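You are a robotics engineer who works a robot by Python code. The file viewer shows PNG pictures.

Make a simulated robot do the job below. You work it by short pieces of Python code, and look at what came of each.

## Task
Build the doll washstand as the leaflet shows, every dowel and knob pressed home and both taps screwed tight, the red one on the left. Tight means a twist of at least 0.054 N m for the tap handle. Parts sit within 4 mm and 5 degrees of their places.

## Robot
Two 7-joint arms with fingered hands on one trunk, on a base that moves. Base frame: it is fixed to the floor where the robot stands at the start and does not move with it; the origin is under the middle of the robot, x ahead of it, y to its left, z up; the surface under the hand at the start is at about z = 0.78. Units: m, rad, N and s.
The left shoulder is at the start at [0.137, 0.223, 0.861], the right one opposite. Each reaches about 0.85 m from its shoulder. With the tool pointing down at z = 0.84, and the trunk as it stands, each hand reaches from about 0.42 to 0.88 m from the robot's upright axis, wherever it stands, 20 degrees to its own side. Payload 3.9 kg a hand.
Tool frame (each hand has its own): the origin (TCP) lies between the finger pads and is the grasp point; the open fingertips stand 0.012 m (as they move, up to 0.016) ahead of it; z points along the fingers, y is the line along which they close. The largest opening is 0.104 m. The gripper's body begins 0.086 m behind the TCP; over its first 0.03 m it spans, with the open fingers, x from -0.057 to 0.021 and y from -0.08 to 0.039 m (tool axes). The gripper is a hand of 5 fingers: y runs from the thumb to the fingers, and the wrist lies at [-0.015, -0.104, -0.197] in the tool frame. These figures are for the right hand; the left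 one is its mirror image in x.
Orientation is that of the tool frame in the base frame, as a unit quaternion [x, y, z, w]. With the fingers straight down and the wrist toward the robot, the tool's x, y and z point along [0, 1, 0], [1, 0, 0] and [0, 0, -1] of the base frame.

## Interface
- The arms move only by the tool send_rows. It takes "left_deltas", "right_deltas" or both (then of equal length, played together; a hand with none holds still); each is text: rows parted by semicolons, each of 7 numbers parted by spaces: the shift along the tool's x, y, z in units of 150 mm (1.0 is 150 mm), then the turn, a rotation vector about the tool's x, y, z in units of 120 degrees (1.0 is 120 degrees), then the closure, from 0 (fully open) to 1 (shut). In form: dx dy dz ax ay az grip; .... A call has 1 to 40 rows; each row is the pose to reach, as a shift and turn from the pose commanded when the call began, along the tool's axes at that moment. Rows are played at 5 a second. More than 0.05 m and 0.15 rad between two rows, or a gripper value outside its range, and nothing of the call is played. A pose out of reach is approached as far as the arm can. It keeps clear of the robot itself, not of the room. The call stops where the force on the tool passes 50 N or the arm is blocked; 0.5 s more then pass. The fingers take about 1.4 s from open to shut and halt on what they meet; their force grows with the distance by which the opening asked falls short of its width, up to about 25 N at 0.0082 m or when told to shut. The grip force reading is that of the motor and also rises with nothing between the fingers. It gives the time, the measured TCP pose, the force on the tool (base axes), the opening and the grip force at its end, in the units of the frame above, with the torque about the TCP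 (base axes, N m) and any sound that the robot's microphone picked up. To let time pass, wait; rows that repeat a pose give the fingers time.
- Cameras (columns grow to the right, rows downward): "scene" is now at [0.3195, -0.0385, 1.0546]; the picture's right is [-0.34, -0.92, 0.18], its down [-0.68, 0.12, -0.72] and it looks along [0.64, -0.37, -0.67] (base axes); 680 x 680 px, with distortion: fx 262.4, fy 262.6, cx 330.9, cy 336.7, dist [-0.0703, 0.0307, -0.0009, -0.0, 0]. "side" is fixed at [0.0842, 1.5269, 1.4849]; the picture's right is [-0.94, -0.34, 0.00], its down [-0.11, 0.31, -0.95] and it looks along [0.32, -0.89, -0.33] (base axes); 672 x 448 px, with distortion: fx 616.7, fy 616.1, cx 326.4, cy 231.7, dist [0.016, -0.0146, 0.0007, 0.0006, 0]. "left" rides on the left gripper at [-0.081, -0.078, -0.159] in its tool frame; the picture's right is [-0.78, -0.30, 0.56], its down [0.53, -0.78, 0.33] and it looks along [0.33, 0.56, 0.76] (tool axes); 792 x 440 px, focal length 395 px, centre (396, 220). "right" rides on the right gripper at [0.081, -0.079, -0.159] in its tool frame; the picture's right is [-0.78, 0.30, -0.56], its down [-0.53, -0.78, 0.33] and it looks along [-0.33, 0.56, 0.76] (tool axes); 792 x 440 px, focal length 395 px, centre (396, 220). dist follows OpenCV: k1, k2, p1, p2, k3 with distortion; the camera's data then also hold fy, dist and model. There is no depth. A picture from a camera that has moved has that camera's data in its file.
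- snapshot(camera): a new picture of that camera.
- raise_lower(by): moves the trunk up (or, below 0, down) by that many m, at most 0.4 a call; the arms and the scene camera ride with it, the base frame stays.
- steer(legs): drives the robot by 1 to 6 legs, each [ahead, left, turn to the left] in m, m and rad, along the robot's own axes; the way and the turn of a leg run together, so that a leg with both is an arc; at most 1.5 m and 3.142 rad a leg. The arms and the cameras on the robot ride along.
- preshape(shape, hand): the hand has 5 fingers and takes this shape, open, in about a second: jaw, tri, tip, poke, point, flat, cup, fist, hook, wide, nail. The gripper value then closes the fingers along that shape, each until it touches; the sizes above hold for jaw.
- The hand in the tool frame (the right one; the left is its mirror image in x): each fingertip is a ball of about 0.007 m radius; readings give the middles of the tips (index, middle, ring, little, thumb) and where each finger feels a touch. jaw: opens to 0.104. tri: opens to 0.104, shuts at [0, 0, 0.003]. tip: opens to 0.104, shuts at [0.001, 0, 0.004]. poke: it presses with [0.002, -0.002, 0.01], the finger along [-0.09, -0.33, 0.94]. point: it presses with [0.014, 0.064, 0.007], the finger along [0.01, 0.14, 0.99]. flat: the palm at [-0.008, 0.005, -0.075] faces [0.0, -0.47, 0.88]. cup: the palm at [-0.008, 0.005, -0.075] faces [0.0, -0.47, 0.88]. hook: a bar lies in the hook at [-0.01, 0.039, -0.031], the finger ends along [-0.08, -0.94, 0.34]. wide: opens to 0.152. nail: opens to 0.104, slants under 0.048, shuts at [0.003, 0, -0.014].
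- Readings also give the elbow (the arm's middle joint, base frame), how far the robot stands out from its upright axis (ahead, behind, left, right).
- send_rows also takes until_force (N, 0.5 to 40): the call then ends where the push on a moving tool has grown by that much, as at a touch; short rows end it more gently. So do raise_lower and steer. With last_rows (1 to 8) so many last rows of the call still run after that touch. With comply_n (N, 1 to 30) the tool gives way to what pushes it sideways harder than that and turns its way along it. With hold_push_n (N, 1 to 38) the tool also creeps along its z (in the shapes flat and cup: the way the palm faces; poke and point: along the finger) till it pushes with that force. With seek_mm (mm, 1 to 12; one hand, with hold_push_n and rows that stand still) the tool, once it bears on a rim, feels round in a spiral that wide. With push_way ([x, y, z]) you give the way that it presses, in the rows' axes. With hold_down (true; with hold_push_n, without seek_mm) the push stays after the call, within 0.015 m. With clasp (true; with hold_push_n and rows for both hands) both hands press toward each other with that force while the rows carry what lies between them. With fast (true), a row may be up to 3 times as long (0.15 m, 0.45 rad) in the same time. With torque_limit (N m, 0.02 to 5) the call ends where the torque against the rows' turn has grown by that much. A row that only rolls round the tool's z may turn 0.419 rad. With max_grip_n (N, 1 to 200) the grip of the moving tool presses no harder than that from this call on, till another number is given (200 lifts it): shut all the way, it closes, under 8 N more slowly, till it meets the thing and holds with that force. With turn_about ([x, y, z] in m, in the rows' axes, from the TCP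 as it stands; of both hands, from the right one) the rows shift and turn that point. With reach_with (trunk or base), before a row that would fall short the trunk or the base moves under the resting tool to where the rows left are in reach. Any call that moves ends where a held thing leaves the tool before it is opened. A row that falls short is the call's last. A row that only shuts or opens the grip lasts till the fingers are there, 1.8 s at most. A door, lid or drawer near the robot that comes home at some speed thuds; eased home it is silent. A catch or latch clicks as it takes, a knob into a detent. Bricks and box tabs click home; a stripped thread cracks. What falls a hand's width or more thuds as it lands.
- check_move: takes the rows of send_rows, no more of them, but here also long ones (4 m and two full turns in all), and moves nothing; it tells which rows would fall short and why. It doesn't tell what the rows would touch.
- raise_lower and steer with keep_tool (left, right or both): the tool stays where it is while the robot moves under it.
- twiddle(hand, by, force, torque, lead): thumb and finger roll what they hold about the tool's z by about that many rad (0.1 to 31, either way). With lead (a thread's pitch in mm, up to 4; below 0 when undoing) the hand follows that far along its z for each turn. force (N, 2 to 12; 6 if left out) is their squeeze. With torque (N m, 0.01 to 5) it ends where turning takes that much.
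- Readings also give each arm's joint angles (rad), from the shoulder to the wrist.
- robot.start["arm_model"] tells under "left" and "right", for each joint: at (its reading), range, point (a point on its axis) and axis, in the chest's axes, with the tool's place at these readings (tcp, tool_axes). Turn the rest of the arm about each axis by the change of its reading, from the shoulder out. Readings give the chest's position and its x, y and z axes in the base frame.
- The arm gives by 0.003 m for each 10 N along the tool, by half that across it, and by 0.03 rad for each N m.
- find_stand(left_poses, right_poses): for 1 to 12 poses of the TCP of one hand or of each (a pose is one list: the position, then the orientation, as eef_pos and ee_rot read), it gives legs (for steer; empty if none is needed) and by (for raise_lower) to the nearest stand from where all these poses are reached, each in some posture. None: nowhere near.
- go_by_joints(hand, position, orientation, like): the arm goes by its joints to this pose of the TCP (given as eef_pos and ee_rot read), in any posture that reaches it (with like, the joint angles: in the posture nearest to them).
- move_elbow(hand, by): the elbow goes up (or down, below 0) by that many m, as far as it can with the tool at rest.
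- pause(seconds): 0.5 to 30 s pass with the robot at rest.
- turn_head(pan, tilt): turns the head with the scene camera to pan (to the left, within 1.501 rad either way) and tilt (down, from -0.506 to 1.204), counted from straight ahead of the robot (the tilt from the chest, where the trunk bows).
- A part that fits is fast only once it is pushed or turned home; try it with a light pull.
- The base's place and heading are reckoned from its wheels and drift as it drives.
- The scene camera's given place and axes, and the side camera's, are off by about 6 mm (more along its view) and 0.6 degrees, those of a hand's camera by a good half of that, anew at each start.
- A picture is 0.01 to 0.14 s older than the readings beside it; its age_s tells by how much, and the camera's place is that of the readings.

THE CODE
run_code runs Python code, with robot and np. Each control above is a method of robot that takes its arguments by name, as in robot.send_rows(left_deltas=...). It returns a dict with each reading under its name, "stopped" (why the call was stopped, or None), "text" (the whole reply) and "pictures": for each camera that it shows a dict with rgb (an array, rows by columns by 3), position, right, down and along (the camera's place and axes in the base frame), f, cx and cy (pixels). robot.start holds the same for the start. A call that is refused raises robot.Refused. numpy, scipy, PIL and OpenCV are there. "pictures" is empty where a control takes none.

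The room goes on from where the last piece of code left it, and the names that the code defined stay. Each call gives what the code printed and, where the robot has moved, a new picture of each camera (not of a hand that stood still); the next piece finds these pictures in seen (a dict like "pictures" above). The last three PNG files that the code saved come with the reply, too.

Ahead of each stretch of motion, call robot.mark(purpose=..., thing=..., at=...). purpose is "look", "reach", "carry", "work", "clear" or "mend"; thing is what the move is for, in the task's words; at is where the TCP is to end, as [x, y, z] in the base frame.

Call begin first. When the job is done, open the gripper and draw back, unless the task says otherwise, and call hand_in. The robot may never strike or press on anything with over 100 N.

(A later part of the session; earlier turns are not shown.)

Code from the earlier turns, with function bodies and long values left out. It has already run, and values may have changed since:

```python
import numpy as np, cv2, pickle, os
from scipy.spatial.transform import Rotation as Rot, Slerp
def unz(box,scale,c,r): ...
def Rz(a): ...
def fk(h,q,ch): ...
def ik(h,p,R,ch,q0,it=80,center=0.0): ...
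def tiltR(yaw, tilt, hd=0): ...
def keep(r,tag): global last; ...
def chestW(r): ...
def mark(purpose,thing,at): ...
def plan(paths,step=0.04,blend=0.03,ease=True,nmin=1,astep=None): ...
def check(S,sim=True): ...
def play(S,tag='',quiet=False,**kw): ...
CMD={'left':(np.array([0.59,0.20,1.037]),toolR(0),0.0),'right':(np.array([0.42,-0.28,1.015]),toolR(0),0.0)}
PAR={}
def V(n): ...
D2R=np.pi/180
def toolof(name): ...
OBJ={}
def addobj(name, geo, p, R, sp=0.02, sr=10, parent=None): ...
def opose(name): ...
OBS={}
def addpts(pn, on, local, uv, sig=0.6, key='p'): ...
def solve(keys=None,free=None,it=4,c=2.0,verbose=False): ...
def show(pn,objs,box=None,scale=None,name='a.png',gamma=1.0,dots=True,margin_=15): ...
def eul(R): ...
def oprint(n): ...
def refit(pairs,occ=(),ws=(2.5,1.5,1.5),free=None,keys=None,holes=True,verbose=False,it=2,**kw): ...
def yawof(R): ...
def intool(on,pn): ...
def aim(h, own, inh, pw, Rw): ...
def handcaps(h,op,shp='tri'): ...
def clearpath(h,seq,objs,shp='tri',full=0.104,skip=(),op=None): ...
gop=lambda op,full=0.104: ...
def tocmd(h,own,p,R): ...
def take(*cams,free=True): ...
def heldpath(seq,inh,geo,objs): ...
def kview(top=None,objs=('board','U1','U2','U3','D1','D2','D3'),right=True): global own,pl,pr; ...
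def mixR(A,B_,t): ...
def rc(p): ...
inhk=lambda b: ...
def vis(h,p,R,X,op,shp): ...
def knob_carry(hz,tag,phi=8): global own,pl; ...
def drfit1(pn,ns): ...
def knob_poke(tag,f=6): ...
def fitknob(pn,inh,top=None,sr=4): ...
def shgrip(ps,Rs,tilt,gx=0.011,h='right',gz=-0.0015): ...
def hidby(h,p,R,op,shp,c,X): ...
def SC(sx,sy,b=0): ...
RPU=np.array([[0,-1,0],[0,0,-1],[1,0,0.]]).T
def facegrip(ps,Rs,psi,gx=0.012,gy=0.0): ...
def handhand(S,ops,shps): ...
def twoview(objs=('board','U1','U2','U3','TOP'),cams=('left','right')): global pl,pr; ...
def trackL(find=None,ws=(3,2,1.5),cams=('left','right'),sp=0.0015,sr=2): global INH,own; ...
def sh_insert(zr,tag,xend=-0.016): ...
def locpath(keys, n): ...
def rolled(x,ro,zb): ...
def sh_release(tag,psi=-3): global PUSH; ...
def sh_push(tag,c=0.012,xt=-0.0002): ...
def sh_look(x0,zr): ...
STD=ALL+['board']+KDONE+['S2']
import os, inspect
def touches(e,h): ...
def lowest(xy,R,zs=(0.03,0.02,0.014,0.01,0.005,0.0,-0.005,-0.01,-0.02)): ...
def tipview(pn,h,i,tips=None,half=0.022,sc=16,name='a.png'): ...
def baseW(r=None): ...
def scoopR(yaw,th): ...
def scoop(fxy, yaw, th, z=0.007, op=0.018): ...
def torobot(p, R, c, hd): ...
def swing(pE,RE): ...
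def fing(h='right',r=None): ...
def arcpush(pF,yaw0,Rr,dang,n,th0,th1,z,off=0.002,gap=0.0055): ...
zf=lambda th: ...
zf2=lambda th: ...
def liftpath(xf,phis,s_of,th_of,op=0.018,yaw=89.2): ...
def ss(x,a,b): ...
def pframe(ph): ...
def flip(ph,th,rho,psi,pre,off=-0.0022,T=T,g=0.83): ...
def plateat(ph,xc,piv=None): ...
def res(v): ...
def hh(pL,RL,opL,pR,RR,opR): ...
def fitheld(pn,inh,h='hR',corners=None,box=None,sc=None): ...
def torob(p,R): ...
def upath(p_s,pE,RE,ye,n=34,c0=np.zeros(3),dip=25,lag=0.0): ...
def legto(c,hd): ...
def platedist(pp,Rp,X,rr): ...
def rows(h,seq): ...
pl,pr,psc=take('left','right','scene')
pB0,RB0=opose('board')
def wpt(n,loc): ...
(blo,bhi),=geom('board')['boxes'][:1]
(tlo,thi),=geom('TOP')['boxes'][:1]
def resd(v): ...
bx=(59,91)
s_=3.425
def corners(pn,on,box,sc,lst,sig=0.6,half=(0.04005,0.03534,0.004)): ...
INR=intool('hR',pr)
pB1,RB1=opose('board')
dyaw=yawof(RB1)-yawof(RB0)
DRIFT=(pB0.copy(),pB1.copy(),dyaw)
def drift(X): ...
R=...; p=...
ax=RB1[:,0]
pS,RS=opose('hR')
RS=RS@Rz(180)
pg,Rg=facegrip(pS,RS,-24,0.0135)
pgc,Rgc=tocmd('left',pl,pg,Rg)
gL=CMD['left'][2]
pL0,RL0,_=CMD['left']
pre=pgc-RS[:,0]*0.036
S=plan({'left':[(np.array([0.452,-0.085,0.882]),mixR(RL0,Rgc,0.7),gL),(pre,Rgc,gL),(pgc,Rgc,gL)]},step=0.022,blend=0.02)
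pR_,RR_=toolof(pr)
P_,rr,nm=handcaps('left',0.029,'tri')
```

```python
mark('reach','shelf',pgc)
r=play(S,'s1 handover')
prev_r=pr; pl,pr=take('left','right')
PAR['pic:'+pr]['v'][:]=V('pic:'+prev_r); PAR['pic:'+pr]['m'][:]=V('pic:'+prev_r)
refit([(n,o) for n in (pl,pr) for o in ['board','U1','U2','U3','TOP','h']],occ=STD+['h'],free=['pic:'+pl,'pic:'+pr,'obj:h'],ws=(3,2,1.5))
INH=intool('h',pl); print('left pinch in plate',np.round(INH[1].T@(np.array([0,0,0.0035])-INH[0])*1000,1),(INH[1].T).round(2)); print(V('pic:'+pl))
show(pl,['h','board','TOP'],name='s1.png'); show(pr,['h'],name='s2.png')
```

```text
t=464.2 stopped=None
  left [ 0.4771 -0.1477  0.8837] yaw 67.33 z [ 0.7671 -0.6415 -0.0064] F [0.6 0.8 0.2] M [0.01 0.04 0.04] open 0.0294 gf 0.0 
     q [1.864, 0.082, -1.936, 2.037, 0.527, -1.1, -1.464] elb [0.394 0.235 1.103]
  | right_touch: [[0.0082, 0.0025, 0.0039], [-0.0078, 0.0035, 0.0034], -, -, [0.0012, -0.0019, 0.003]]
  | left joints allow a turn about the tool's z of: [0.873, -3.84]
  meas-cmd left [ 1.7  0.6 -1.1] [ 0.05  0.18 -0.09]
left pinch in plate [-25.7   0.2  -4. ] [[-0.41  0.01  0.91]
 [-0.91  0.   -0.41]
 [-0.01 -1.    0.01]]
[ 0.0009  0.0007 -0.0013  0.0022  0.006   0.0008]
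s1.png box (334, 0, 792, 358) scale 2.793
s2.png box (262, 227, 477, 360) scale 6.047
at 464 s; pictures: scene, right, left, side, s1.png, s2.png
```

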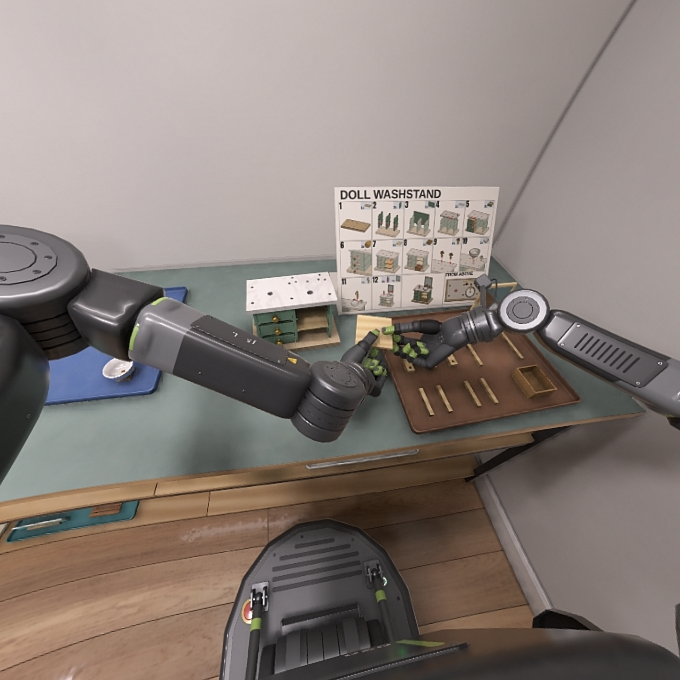

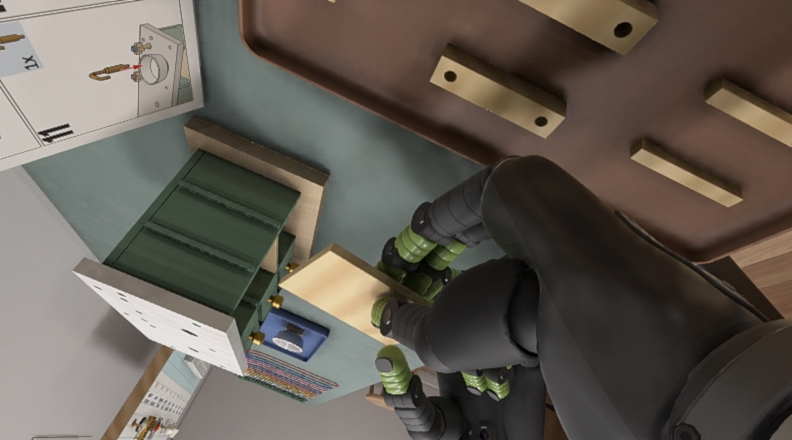

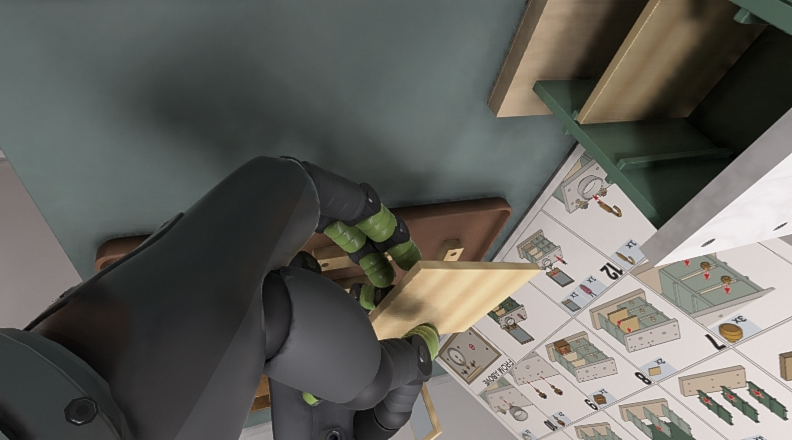

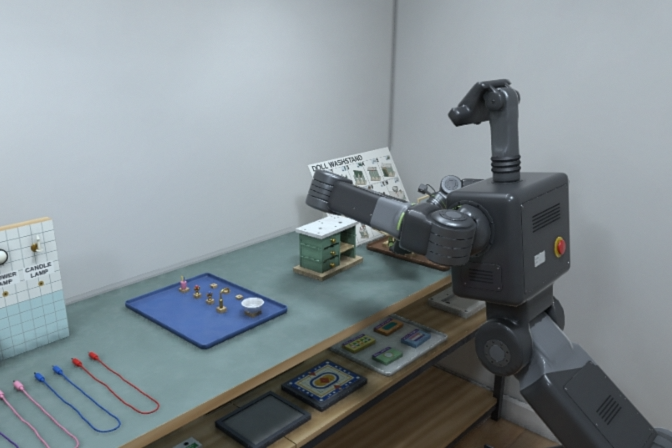

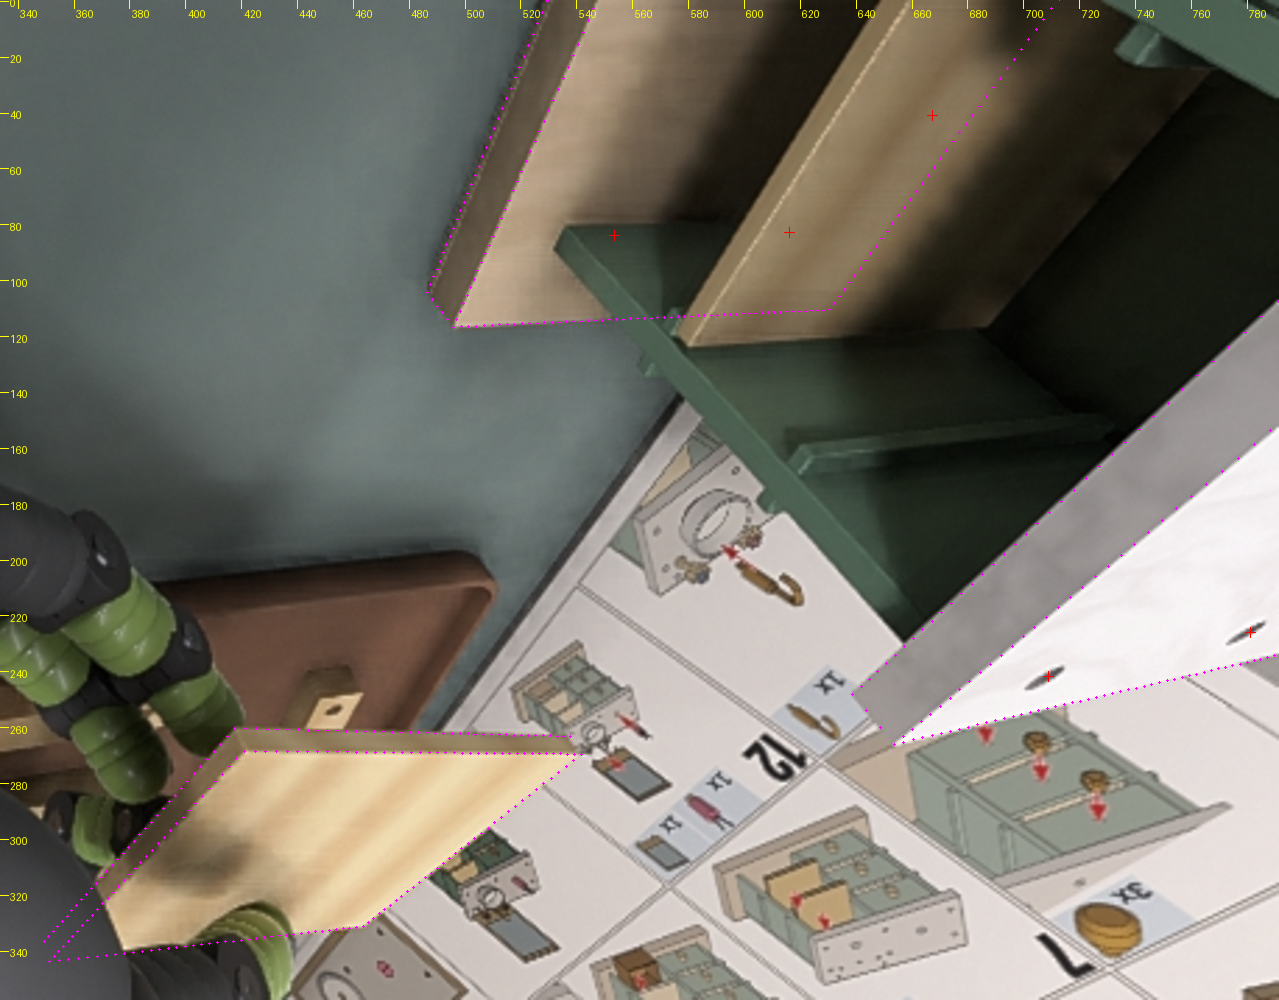

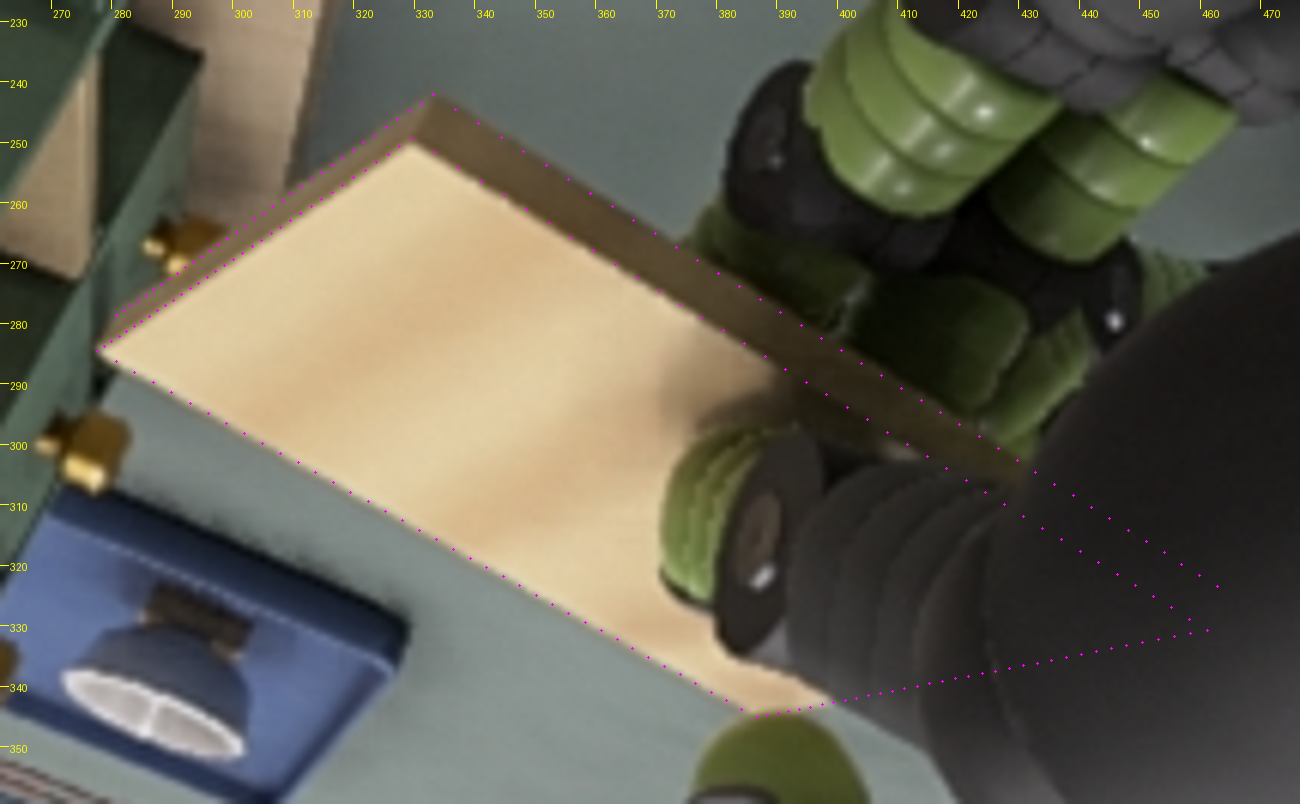

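```python
p,R,g=CMD['left']; p=p+np.array([0,0,0.0018])-RS[:,0]*0.0008
mark('reach','shelf',p)
r=play({'left':[(p,R,g),(p,R,1.0)]},'s1 left pinch',max_grip_n=7); fing('left')
t=touches(r,'left')
if t and t[4] is not None and (t[0] is not None or t[1] is not None):
    p,R,g=CMD['right']; mark('clear','shelf',p)
    r=play({'right':[(p,R,gop(0.03))]},'s1 right open'); fing('left')
def jpath(h,qa,qb,n,g0,g1,ch=None,bulge=None):
    ch=ch or chestW(last); out=[]
    for t in np.linspace(0,1,n+1):
        q=qa+(qb-qa)*t+(0 if bulge is None else np.array(bulge)*np.sin(np.pi*t)); p,R,_,_=fk(h,q,ch); out.append((p,R,g0+(g1-g0)*t))
    return out
def jmove(h,start,end,qa=None,seed=None,n=24,bulge=None):
    # joint-space sweep between two tool poses, with the model's offset taken out
    ch=chestW(last); qa=np.array(last[h+'_joint angles']) if qa is None else qa
    qa,e0,_=ik(h,start[0],start[1],ch,qa); qb,e1,_=ik(h,end[0],end[1],ch,qa if seed is None else np.array(seed)); print('jmove',np.round(qa,2),np.round(qb,2),round(e0,4),round(e1,4))
    J=jpath(h,qa,qb,n,start[2],end[2],ch,bulge); J[-1]=end; return J[1:]
p,R,g=CMD['right']; back=(p-R[:,2]*0.04+[0,0,0.01],R,g)
OBSR=(np.array([0.4855,-0.2165,0.8906])+[0.0,0.005,0.01],tiltR(68,30,25),gop(0.09))
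J=jmove('right',back,OBSR,seed=[1.379,1.356,-1.3,2.089,1.833,-0.506,-0.806])
print([np.round(x[0],2) for x in J[::3]]); print(clearpath('right',J,STD+['bs','mr','table']))
```

```text
t=466.5 stopped=None
  left [ 0.4757 -0.1486  0.8862] yaw 65.43 z [ 0.7662 -0.6426 -0.0061] F [-0.8 -0.1 -0.2] M [ 0.02  0.01 -0.02] open 0.0015 gf 7.0 
     q [1.869, 0.08, -1.93, 2.04, 0.534, -1.103, -1.464] elb [0.395 0.237 1.103]
  | left_touch: [[-0.009, 0.0013, 0.0036], [0.009, 0.0006, 0.0051], -, -, [0.0005, -0.0037, 0.0015]]
  | right_touch: [[0.0092, 0.003, 0.0045], [-0.0076, 0.002, 0.0026], -, -, [0.0012, -0.0018, 0.003]]
  | left joints allow a turn about the tool's z of: [0.873, -3.84]
  meas-cmd left [ 1.  -0.5 -0.4] [ 0.09  0.11 -0.17]
   i [ 484.  -144.6  879.1] tool [-8.3  7.3  3.9] touch-mid W [0.2 0.6 6. ]
   m [ 472.9 -158.1  880.7] tool [9.1 5.3 4. ] touch-mid W [ 0.9 -0.7  4.7]
   t [ 477.5 -151.5  897. ] tool [  0.8 -10.8   3.2] touch-mid W [-1.   1.5 -7.1]
t=468.2 stopped=None
  right [ 0.491  -0.1816  0.8857] yaw 70.91 z [0.2744 0.9615 0.0152] F [ 0.6 -0.2 -1.4] M [0.01 0.03 0.01] open 0.0296 gf 0.0 
     q [0.984, 1.251, -0.941, 1.934, 2.056, -0.894, 2.194] elb [ 0.165 -0.523  0.994]
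  | left_mean force: [0.04, 0.09, 0.05]
  | left_touch: [[-0.0085, 0.0012, 0.0034], [0.009, -0.0004, 0.0049], -, -, [0.0001, -0.0051, 0.0031]]
  | right_mean force: [0.19, -0.18, 0.08]
  | right joints allow a turn about the tool's z of: [1.571, -0.873]
  meas-cmd right [-1.3 -1.  -1.4] [-0.09  0.16 -0.18]
   i [ 484.9 -143.7  880.8] tool [-9.4  5.4  4.1] touch-mid W [-1.2 -0.3  4.2]
   m [ 473.  -157.8  880.5] tool [9.1 5.3 4. ] touch-mid W [ 0.7 -0.6  5.7]
   t [ 477.5 -151.3  896.8] tool [  0.8 -10.8   3.2] touch-mid W [ 0.4  0.7 -5.7]
jmove [ 0.95  1.35 -0.9   1.91  2.18 -0.94  2.07] [ 1.39  1.4  -1.29  2.14  1.84 -0.51 -0.79] 0.0 0.0
[array([ 0.48, -0.22,  0.9 ]), array([ 0.47, -0.21,  0.9 ]), array([ 0.46, -0.2 ,  0.91]), array([ 0.46, -0.2 ,  0.9 ]), array([ 0.45, -0.2 ,  0.9 ]), array([ 0.46, -0.2 ,  0.89]), array([ 0.46, -0.2 ,  0.89]), array([ 0.48, -0.21,  0.89])]
[(66.1, 'table', 'm3', 0), (68.2, 'table', 'm3', 1), (70.7, 'table', 'm3', 2)]
at 468 s; pictures: scene, right, left, side
```

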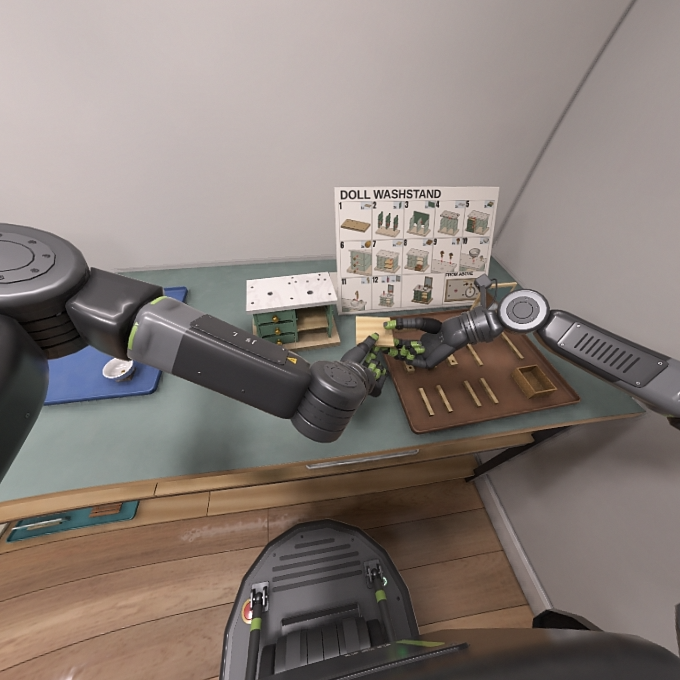

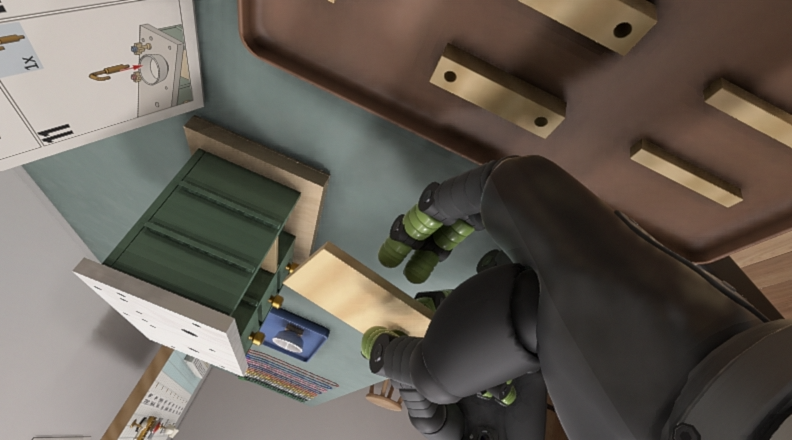

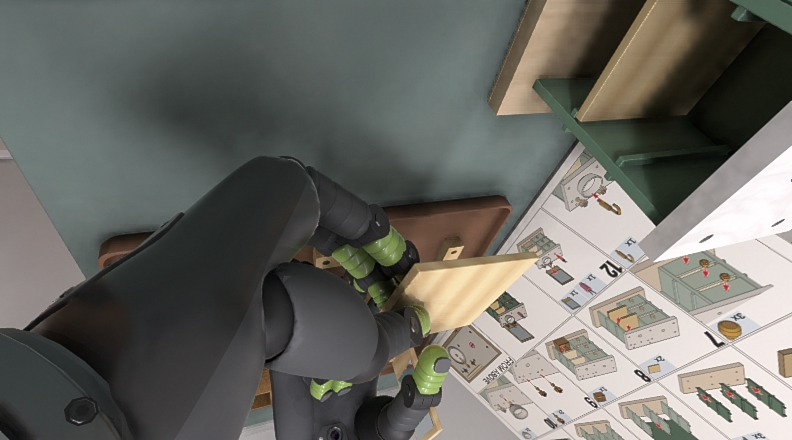

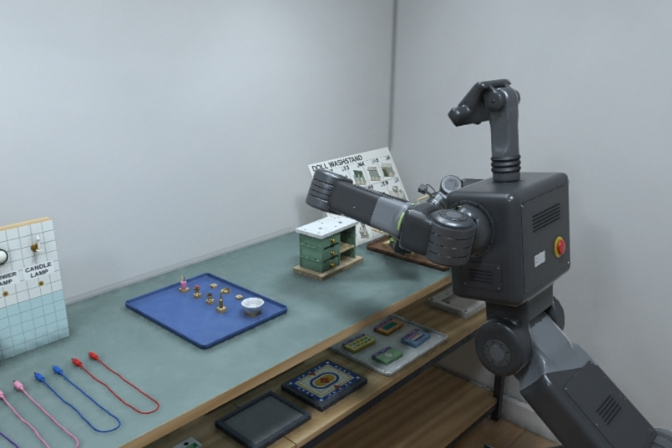

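```python
prev=(pl,pr); pl,pr=take('left','right')
for a,b in zip((pl,pr),prev): PAR['pic:'+a]['v'][:]=V('pic:'+b); PAR['pic:'+a]['m'][:]=V('pic:'+b)
for k in [k for k in OBS if k[1]=='h']: OBS.pop(k)
pS,RS=opose('h'); addobj('h','shelf',pS+[0,0,0.002],RS,sp=0.003,sr=4)
corners(pl,'h',(0,0),1,[((1,1,0),(539,256.5)),((-1,1,0),(417,270.5))],1.0); corners(pr,'h',(0,0),1,[((1,1,0),(284.5,287)),((1,-1,0),(324,249))],1.0)
solve(free=['obj:h'])
for k in [k for k in OBS if k[1]=='h']: OBS.pop(k)
refit([(n,o) for n in (pl,pr) for o in ['board','U1','U2','U3','TOP','h']],occ=STD+['h'],free=['pic:'+pl,'pic:'+pr,'obj:h'],ws=(3,2,1.5))
INH=intool('h',pl); print('left pinch in plate',np.round(INH[1].T@(np.array([0,0,0.0035])-INH[0])*1000,1),eul(INH[1].T@RPU.T)); 
show(pl,['h'],name='s1.png'); show(pr,['h'],name='s2.png')
ZR=0.0758
pw,Rw=rolled(-0.088,-17,ZR+0.0048); print(pw,RB1.T@(pw-pB1)); pc,Rc=aim('left',pl,INH,pw,Rw)
p,R,g=CMD['left']; pr0,Rr0,gr0=CMD['right']
S=plan({'left':[(p+[-0.004,0.02,0.002],R,1.0),(pc-ax*0.02,Rc,1.0),(pc,Rc,1.0)],'right':[back]+J},step=0.03,blend=0.012)
n=len(S['right']); S['left']=plan({'left':[(p+[-0.004,0.02,0.002],R,1.0),(pc-ax*0.02,Rc,1.0),(pc,Rc,1.0)]},step=0.03,blend=0.012,nmin=n-8)['left']; S['left']+=[S['left'][-1]]*(n-len(S['left']))
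check(S); print([hh(a[0],a[1],0.002,b[0],b[1],0.104*(1-b[2]))[0] for a,b in zip(S['left'],S['right'])])
print(heldpath(S['left'],INH,'shelf',STD), clearpath('left',S['left'],STD+['table']),clearpath('right',S['right'],STD+['table','bs','mr']))
out=[]
for a,b in zip(S['left'],S['right']):
    P_,rr,nm=handcaps('right',0.104*(1-b[2]),'tri'); out.append(round(platedist(a[0]+a[1]@INH[0],a[1]@INH[1],P_@b[1].T+b[0],rr)*1000))
print(out)
```

```text
left pinch in plate [-27.    1.3  -4.6] [  4.32  -3.08 -27.93]
s1.png box (340, 236, 554, 364) scale 6.075
s2.png box (267, 225, 474, 365) scale 6.280
[ 0.5258 -0.0453  0.8883] [-0.088  -0.0384  0.0948]
left 35 rows; sim err 0.0001 margin 0.25 elbow zmin 1.04 q end [ 1.7   0.33 -1.98  2.22  0.1  -1.31 -1.14] elb [0.38 0.31 1.05]
right 35 rows; sim err 0.0001 margin 0.37 elbow zmin 1.00 q end [ 0.82  1.31 -0.65  2.14  1.72 -0.67 -0.73] elb [ 0.14 -0.53  1.  ]
every row is in reach
[np.float64(21.4), np.float64(47.8), np.float64(53.4), np.float64(57.6), np.float64(60.5), np.float64(63.1), np.float64(65.8), np.float64(68.7), np.float64(71.7), np.float64(73.6), np.float64(75.6), np.float64(77.8), np.float64(80.0), np.float64(82.3), np.float64(84.7), np.float64(87.1), np.float64(89.7), np.float64(92.3), np.float64(94.9), np.float64(97.7), np.float64(100.5), np.float64(103.1), np.float64(104.2), np.float64(103.3), np.float64(102.2), np.float64(101.3), np.float64(100.3), np.float64(99.3), np.float64(98.3), np.float64(97.4), np.float64(96.5), np.float64(95.6), np.float64(95.0), np.float64(94.5), np.float64(94.3)]
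[(6.1, 'TOP', 26), (6.1, 'TOP', 27), (6.1, 'TOP', 28), (6.1, 'TOP', 29)] [(48.7, 'table', 'palm', 23), (48.7, 'table', 'palm', 24), (48.7, 'table', 'palm', 25)] [(58.5, 'table', 'm3', 0), (64.3, 'table', 'm3', 1), (65.7, 'table', 'm3', 2)]
[11, 27, 31, 34, 36, 38, 41, 43, 45, 48, 51, 54, 56, 59, 62, 65, 68, 71, 74, 77, 81, 84, 85, 84, 83, 82, 80, 79, 78, 77, 76, 75, 74, 74, 73]
at 468 s; pictures: scene, side, s1.png, s2.png
```

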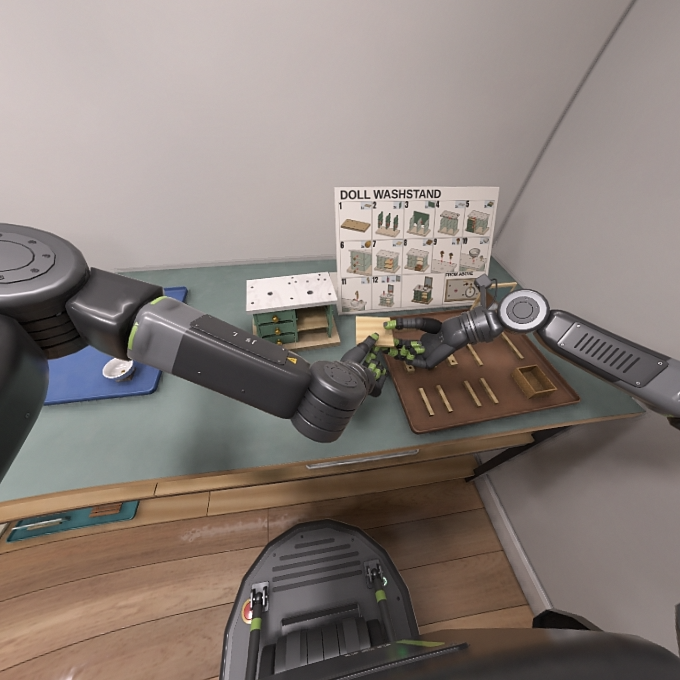

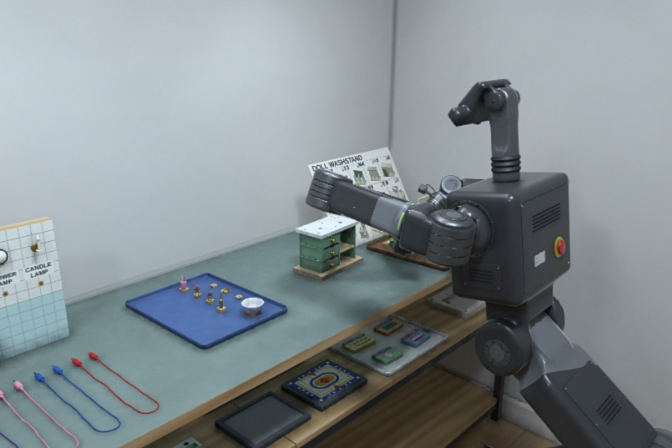

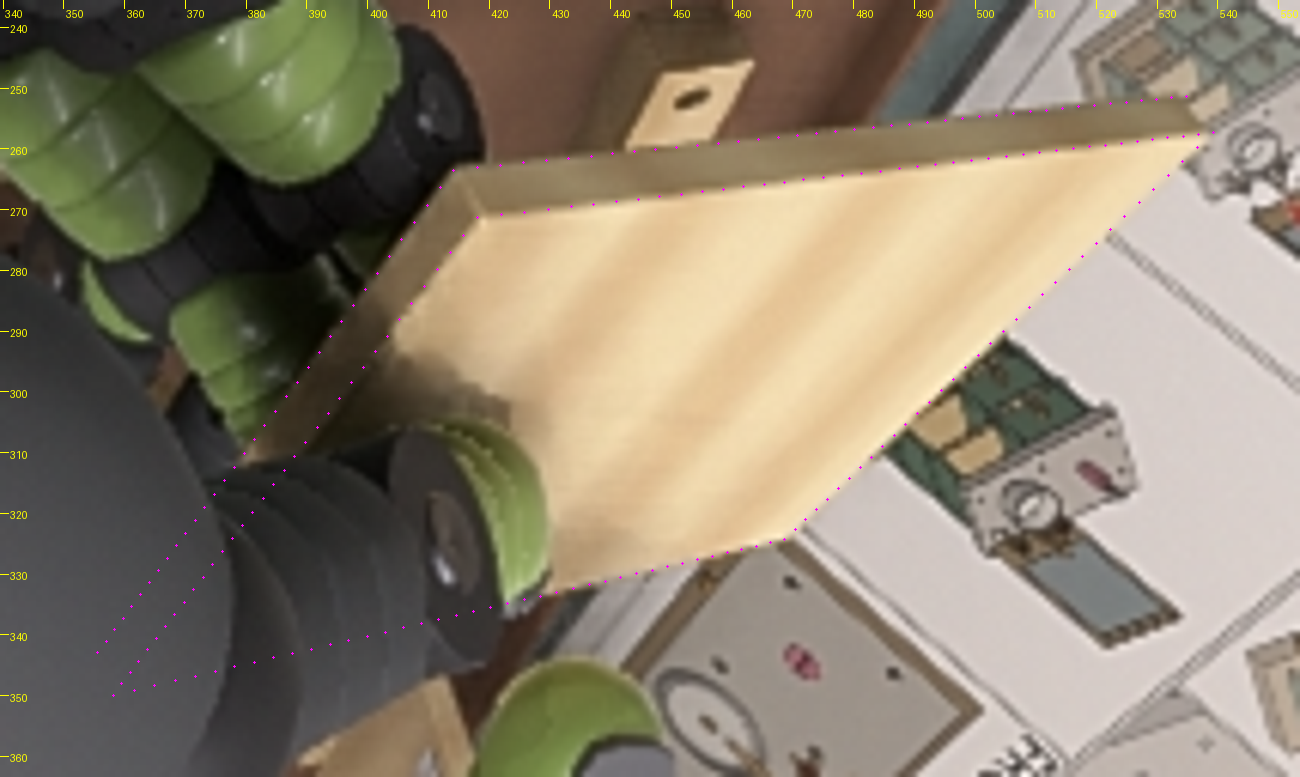

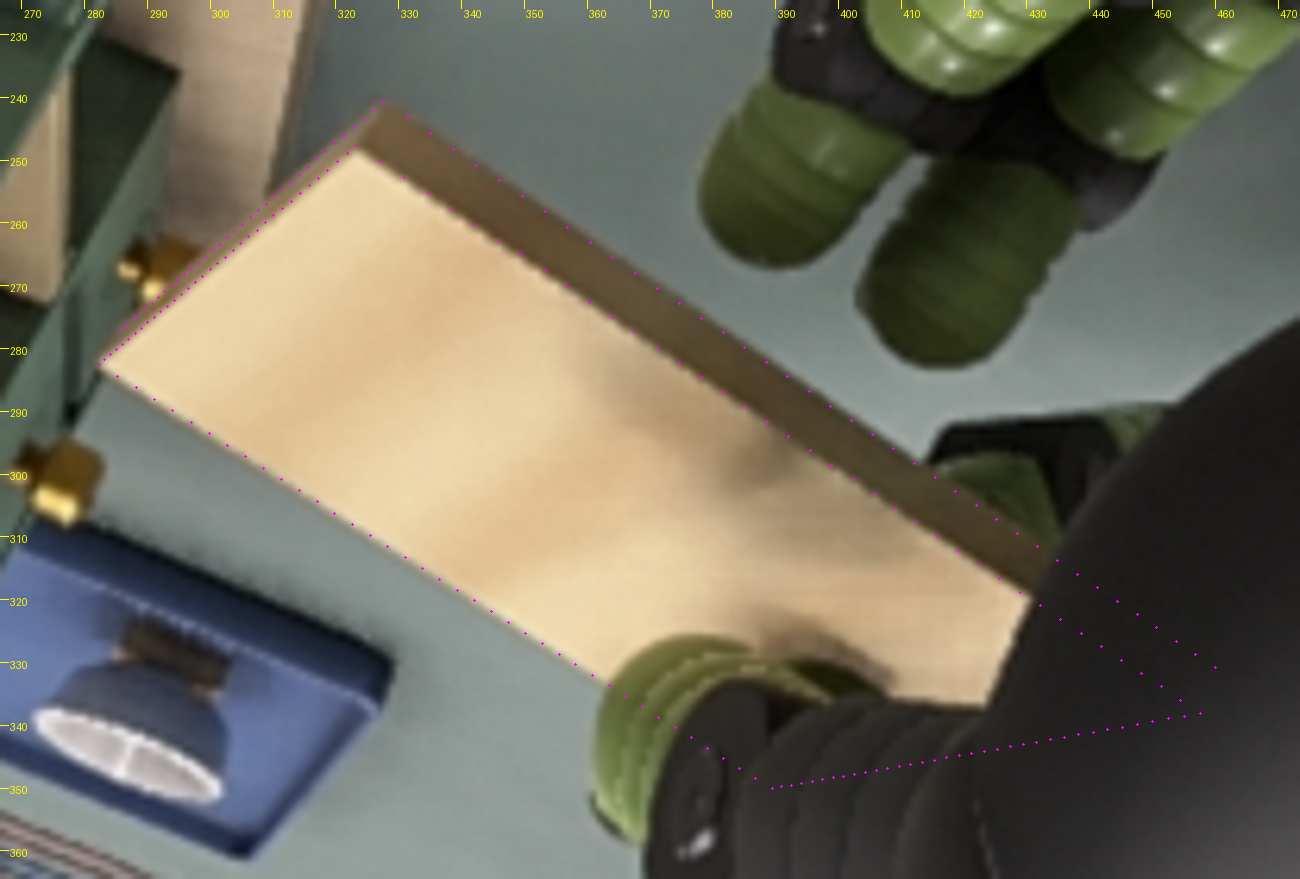

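```python
SR=plan({'right':[back]+J},step=0.04,blend=0.012)['right']; n=len(SR)
SL=plan({'left':[(p+[-0.004,0.02,0.002],R,1.0),(pc-ax*0.02,Rc,1.0),(pc,Rc,1.0)]},step=0.03,blend=0.012,nmin=n-4)['left']; SL+=[SL[-1]]*(n-len(SL))
S={'left':SL,'right':SR}; print(n,min(hh(a[0],a[1],0.002,b[0],b[1],0.104*(1-b[2]))[0] for a,b in zip(SL,SR)))
if check(S):
    mark('carry','shelf',pc)
    r=play(S,'s1 carry')
    trackL(find=True)
```

```text
27 25.7
left 27 rows; sim err 0.0001 margin 0.25 elbow zmin 1.04 q end [ 1.7   0.33 -1.98  2.22  0.1  -1.31 -1.14] elb [0.38 0.31 1.05]
right 27 rows; sim err 0.0002 margin 0.37 elbow zmin 1.00 q end [ 0.82  1.31 -0.65  2.14  1.72 -0.67 -0.73] elb [ 0.14 -0.53  1.  ]
every row is in reach
t=474.1 stopped=None
  left [ 0.4943 -0.0465  0.8846] yaw -67.48 z [ 0.9039 -0.3814  0.1939] F [ 0.7 -0.8 -0.3] M [-0.   -0.02  0.01] open 0.0005 gf 7.5 
     q [1.709, 0.325, -1.986, 2.224, 0.105, -1.306, -1.127] elb [0.384 0.315 1.049]
  right [ 0.485  -0.2115  0.8995] yaw 72.16 z [ 0.4475  0.2107 -0.8691] F [ 0.2 -0.1 -0.3] M [-0.03 -0.01  0.  ] open 0.0894 gf 0.0 
     q [0.806, 1.316, -0.63, 2.142, 1.723, -0.668, -0.737] elb [ 0.137 -0.53   1.   ]
  | left_touch: [[-0.0097, 0.0022, 0.0037], [0.0091, -0.001, 0.004], -, -, [0.0013, -0.005, 0.003]]
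  | left joints allow a turn about the tool's z of: [1.396, -2.618]
  | right joints allow a turn about the tool's z of: [0.175, -3.142]
  meas-cmd left [ 0.7 -0.2  0.2] [-0.05  0.17  0.03]
  meas-cmd right [-0.5 -0.  -1.1] [-0.12  0.34  0.15]
[array([ 0.0004,  0.0009, -0.002 , -0.0032,  0.0028, -0.0021]), array([ 0.0008,  0.0003,  0.0004, -0.0013,  0.0017, -0.0019])]
Traceback (most recent call last):
  File "code275", line 7, in <module>
    trackL(find=True)
    ~~~~~~^^^^^^^^^^^
  File "code214", line 13, in trackL
    if find: search('h',pics,STD+['h'],tp,**find)
             ~~~~~~^^^^^^^^^^^^^^^^^^^^^^^^^^^^^^
TypeError: search() argument after ** must be a mapping, not bool
at 474 s; pictures: scene, right, left, side
```

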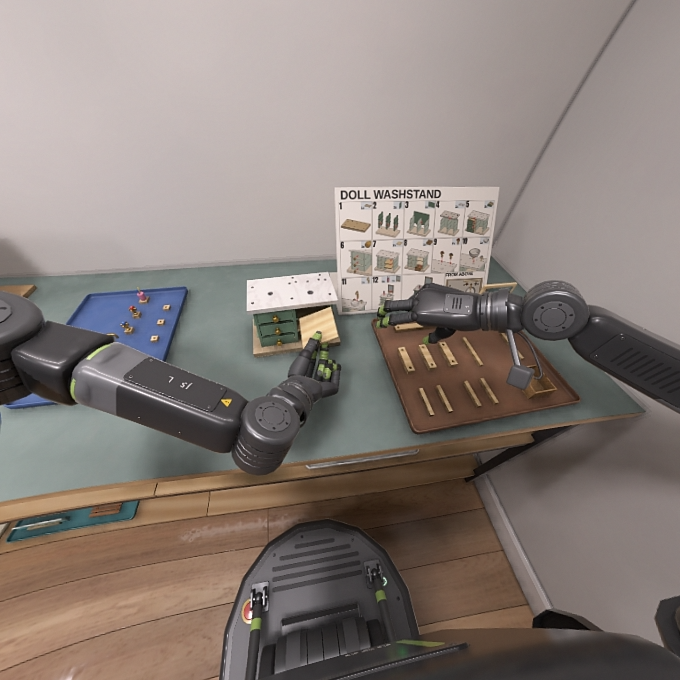

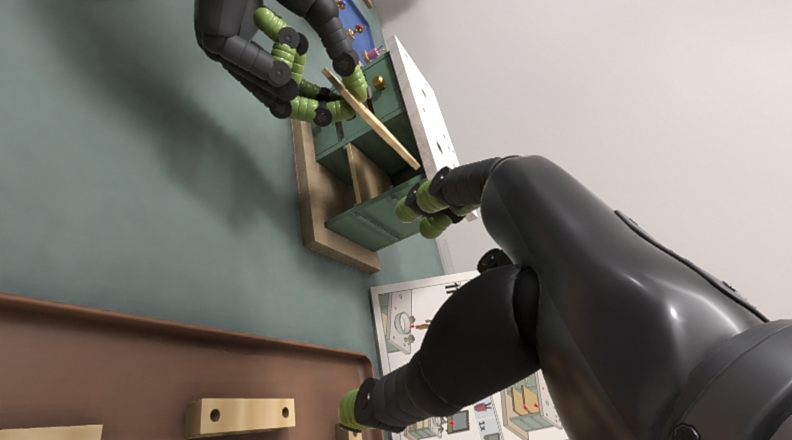

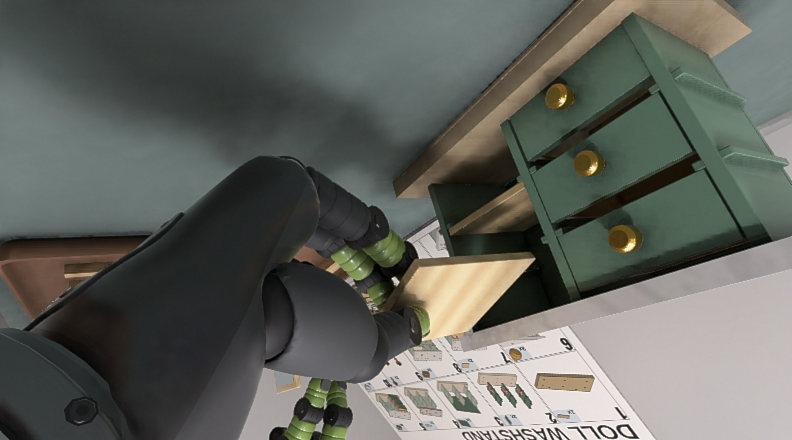

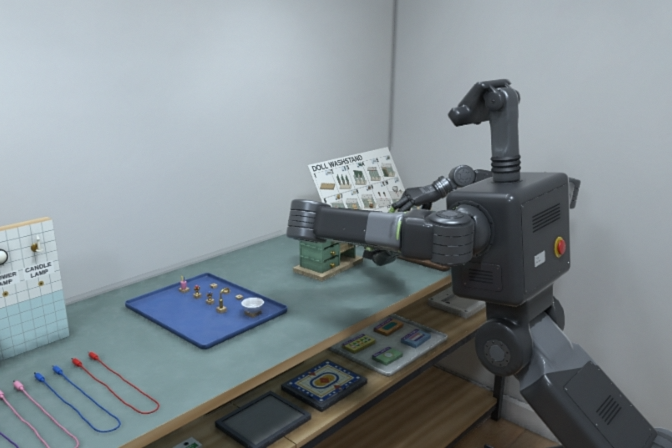

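```python
trackL(find=dict(sp=0.001,sr=(2,2,2),n=200,rounds=3))
show(pl,['h','U2','U3','TOP','board'],name='s1.png',box=(370,140,680,360)); show(pr,['h','U2','U3','TOP','board'],name='s2.png',box=(280,40,480,280))
os.remove('a.png'); os.remove('b.png')
```

```text
[array([ 0.0004,  0.0009, -0.0021, -0.0032,  0.0026, -0.0021]), array([ 0.0008,  0.0003,  0.0004, -0.0014,  0.0018, -0.002 ])]
('L217', 'h', 'e') 120 med 0.36 px, >1px: 3
('R218', 'h', 'e') 70 med 0.35 px, >1px: 0
in board [-87.96 -40.2   95.14] [-21.11  -1.31  -1.39]
in hand [1.17 0.08 1.67] [-3.85 -0.64 -1.63]
far corners [array([-46.84,  -9.68,  79.6 ]), array([-49.03, -75.56, 105.04])]
a.png box (341, 0, 767, 368) scale 2.717
b.png box (299, 51, 476, 265) scale 4.673
s1.png box (370, 140, 680, 360) scale 4.194
s2.png box (280, 40, 480, 280) scale 4.167
at 474 s; pictures: s1.png, s2.png
```

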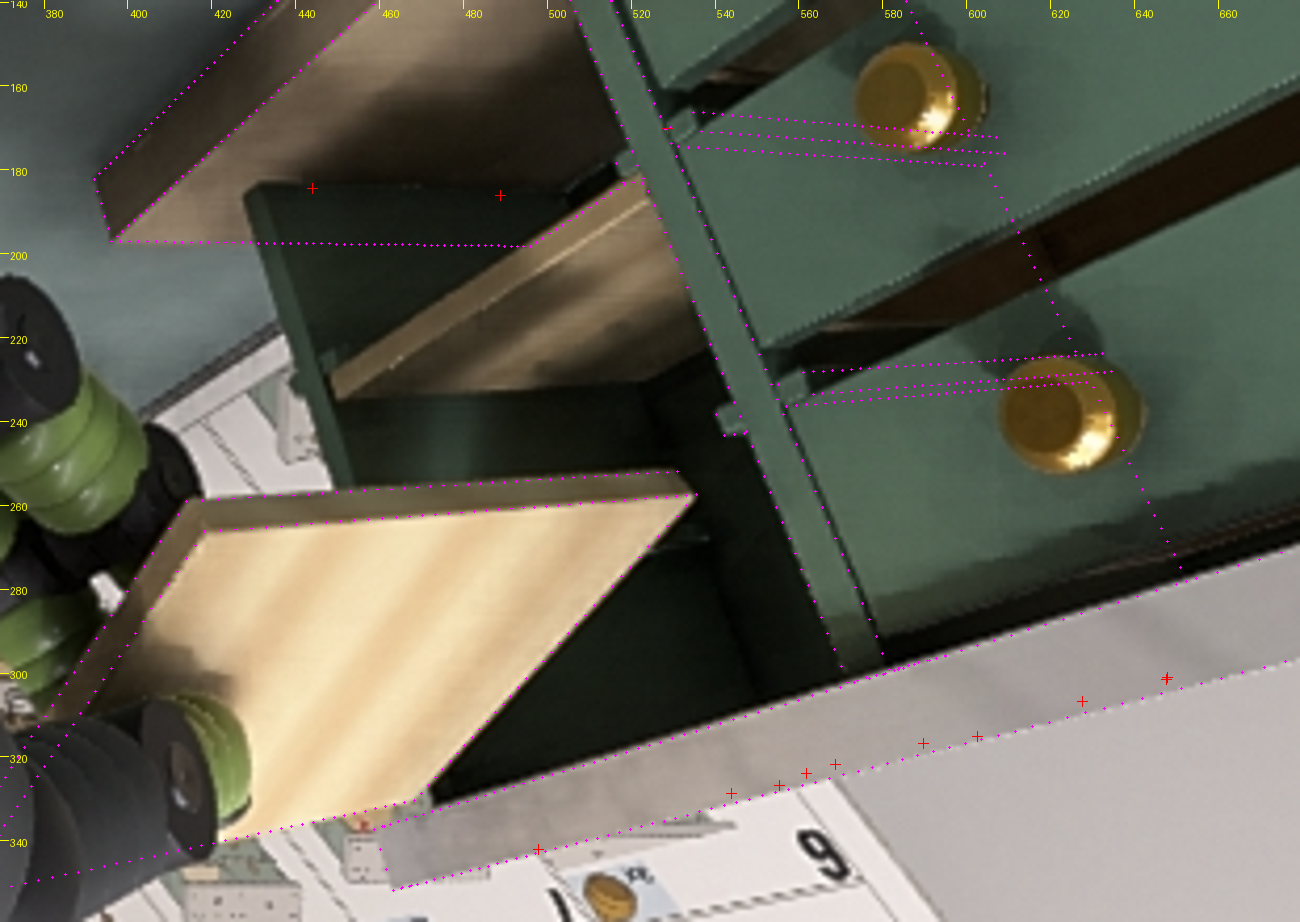

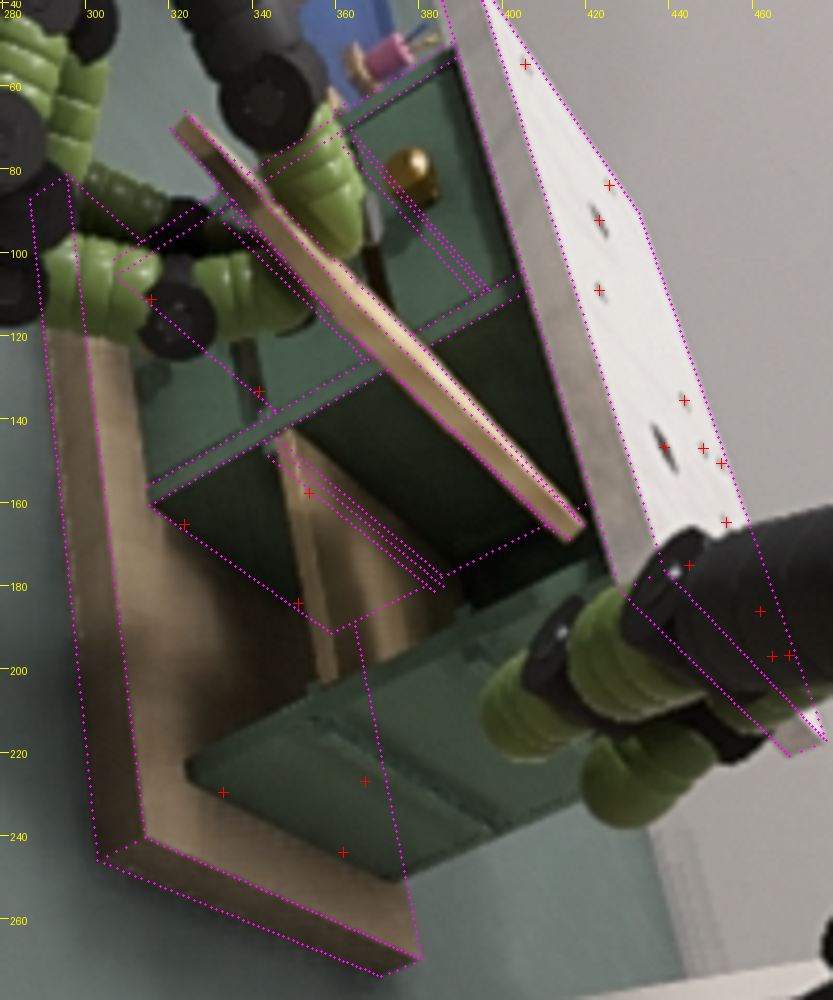

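```python
def sh_go(keys,tag,step=0.004,**kw):
    W=[(*aim('left',pl,INH,*rolled(*k)),1.0) for k in keys]
    S=plan({'left':W},step=step,blend=0.003,astep=0.05)
    print('hand',clearpath('left',S['left'],STD+['table'],op=0.002)[:2])
    mark('carry','shelf',W[-1][0]); return play(S,tag,**kw)
r=sh_go([(-0.0845,-17.5,ZR+0.0045),(-0.071,-17.5,ZR+0.0045)],'s1 enter',until_force=2.5)
trackL(find=dict(sp=0.0007,sr=(1.5,1.5,1.5),n=150,rounds=3))
```

```text
hand [(48.9, 'TOP', 'thumb', 11), (49.0, 'table', 'palm', 0)]
t=476.6 stopped=None
  left [ 0.5103 -0.0436  0.8834] yaw -65.32 z [ 0.9184 -0.3667  0.1488] F [-0.4 -0.1 -0.7] M [-0.    0.01 -0.02] open 0.0005 gf 7.4 
     q [1.745, 0.314, -1.969, 2.178, 0.218, -1.286, -1.182] elb [0.388 0.312 1.062]
  | left_touch: [[-0.0087, 0.0005, 0.0035], [0.0082, -0.0003, 0.0039], -, -, [0.0009, -0.0046, 0.0032]]
  | left joints allow a turn about the tool's z of: [1.396, -2.793]
  meas-cmd left [ 0.   0.4 -1.5] [-0.08  0.1   0.19]
[array([ 0.0005,  0.0014, -0.001 , -0.0029,  0.0046, -0.0007]), array([ 0.0007,  0.0003,  0.0002, -0.0008,  0.0032, -0.0024])]
('L219', 'h', 'e') 108 med 0.32 px, >1px: 1
('R220', 'h', 'e') 74 med 0.28 px, >1px: 0
in board [-70.64 -37.74  94.46] [-16.66   0.25  -0.4 ]
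in hand [0.37 0.1  0.43] [ 0.79  0.34 -0.48]
far corners [array([-30.48,  -5.31,  80.32]), array([-30.86, -73.01, 100.57])]
a.png box (340, 0, 728, 368) scale 2.717
b.png box (299, 60, 477, 265) scale 4.878
at 477 s; pictures: scene, left, side, a.png, b.png
```

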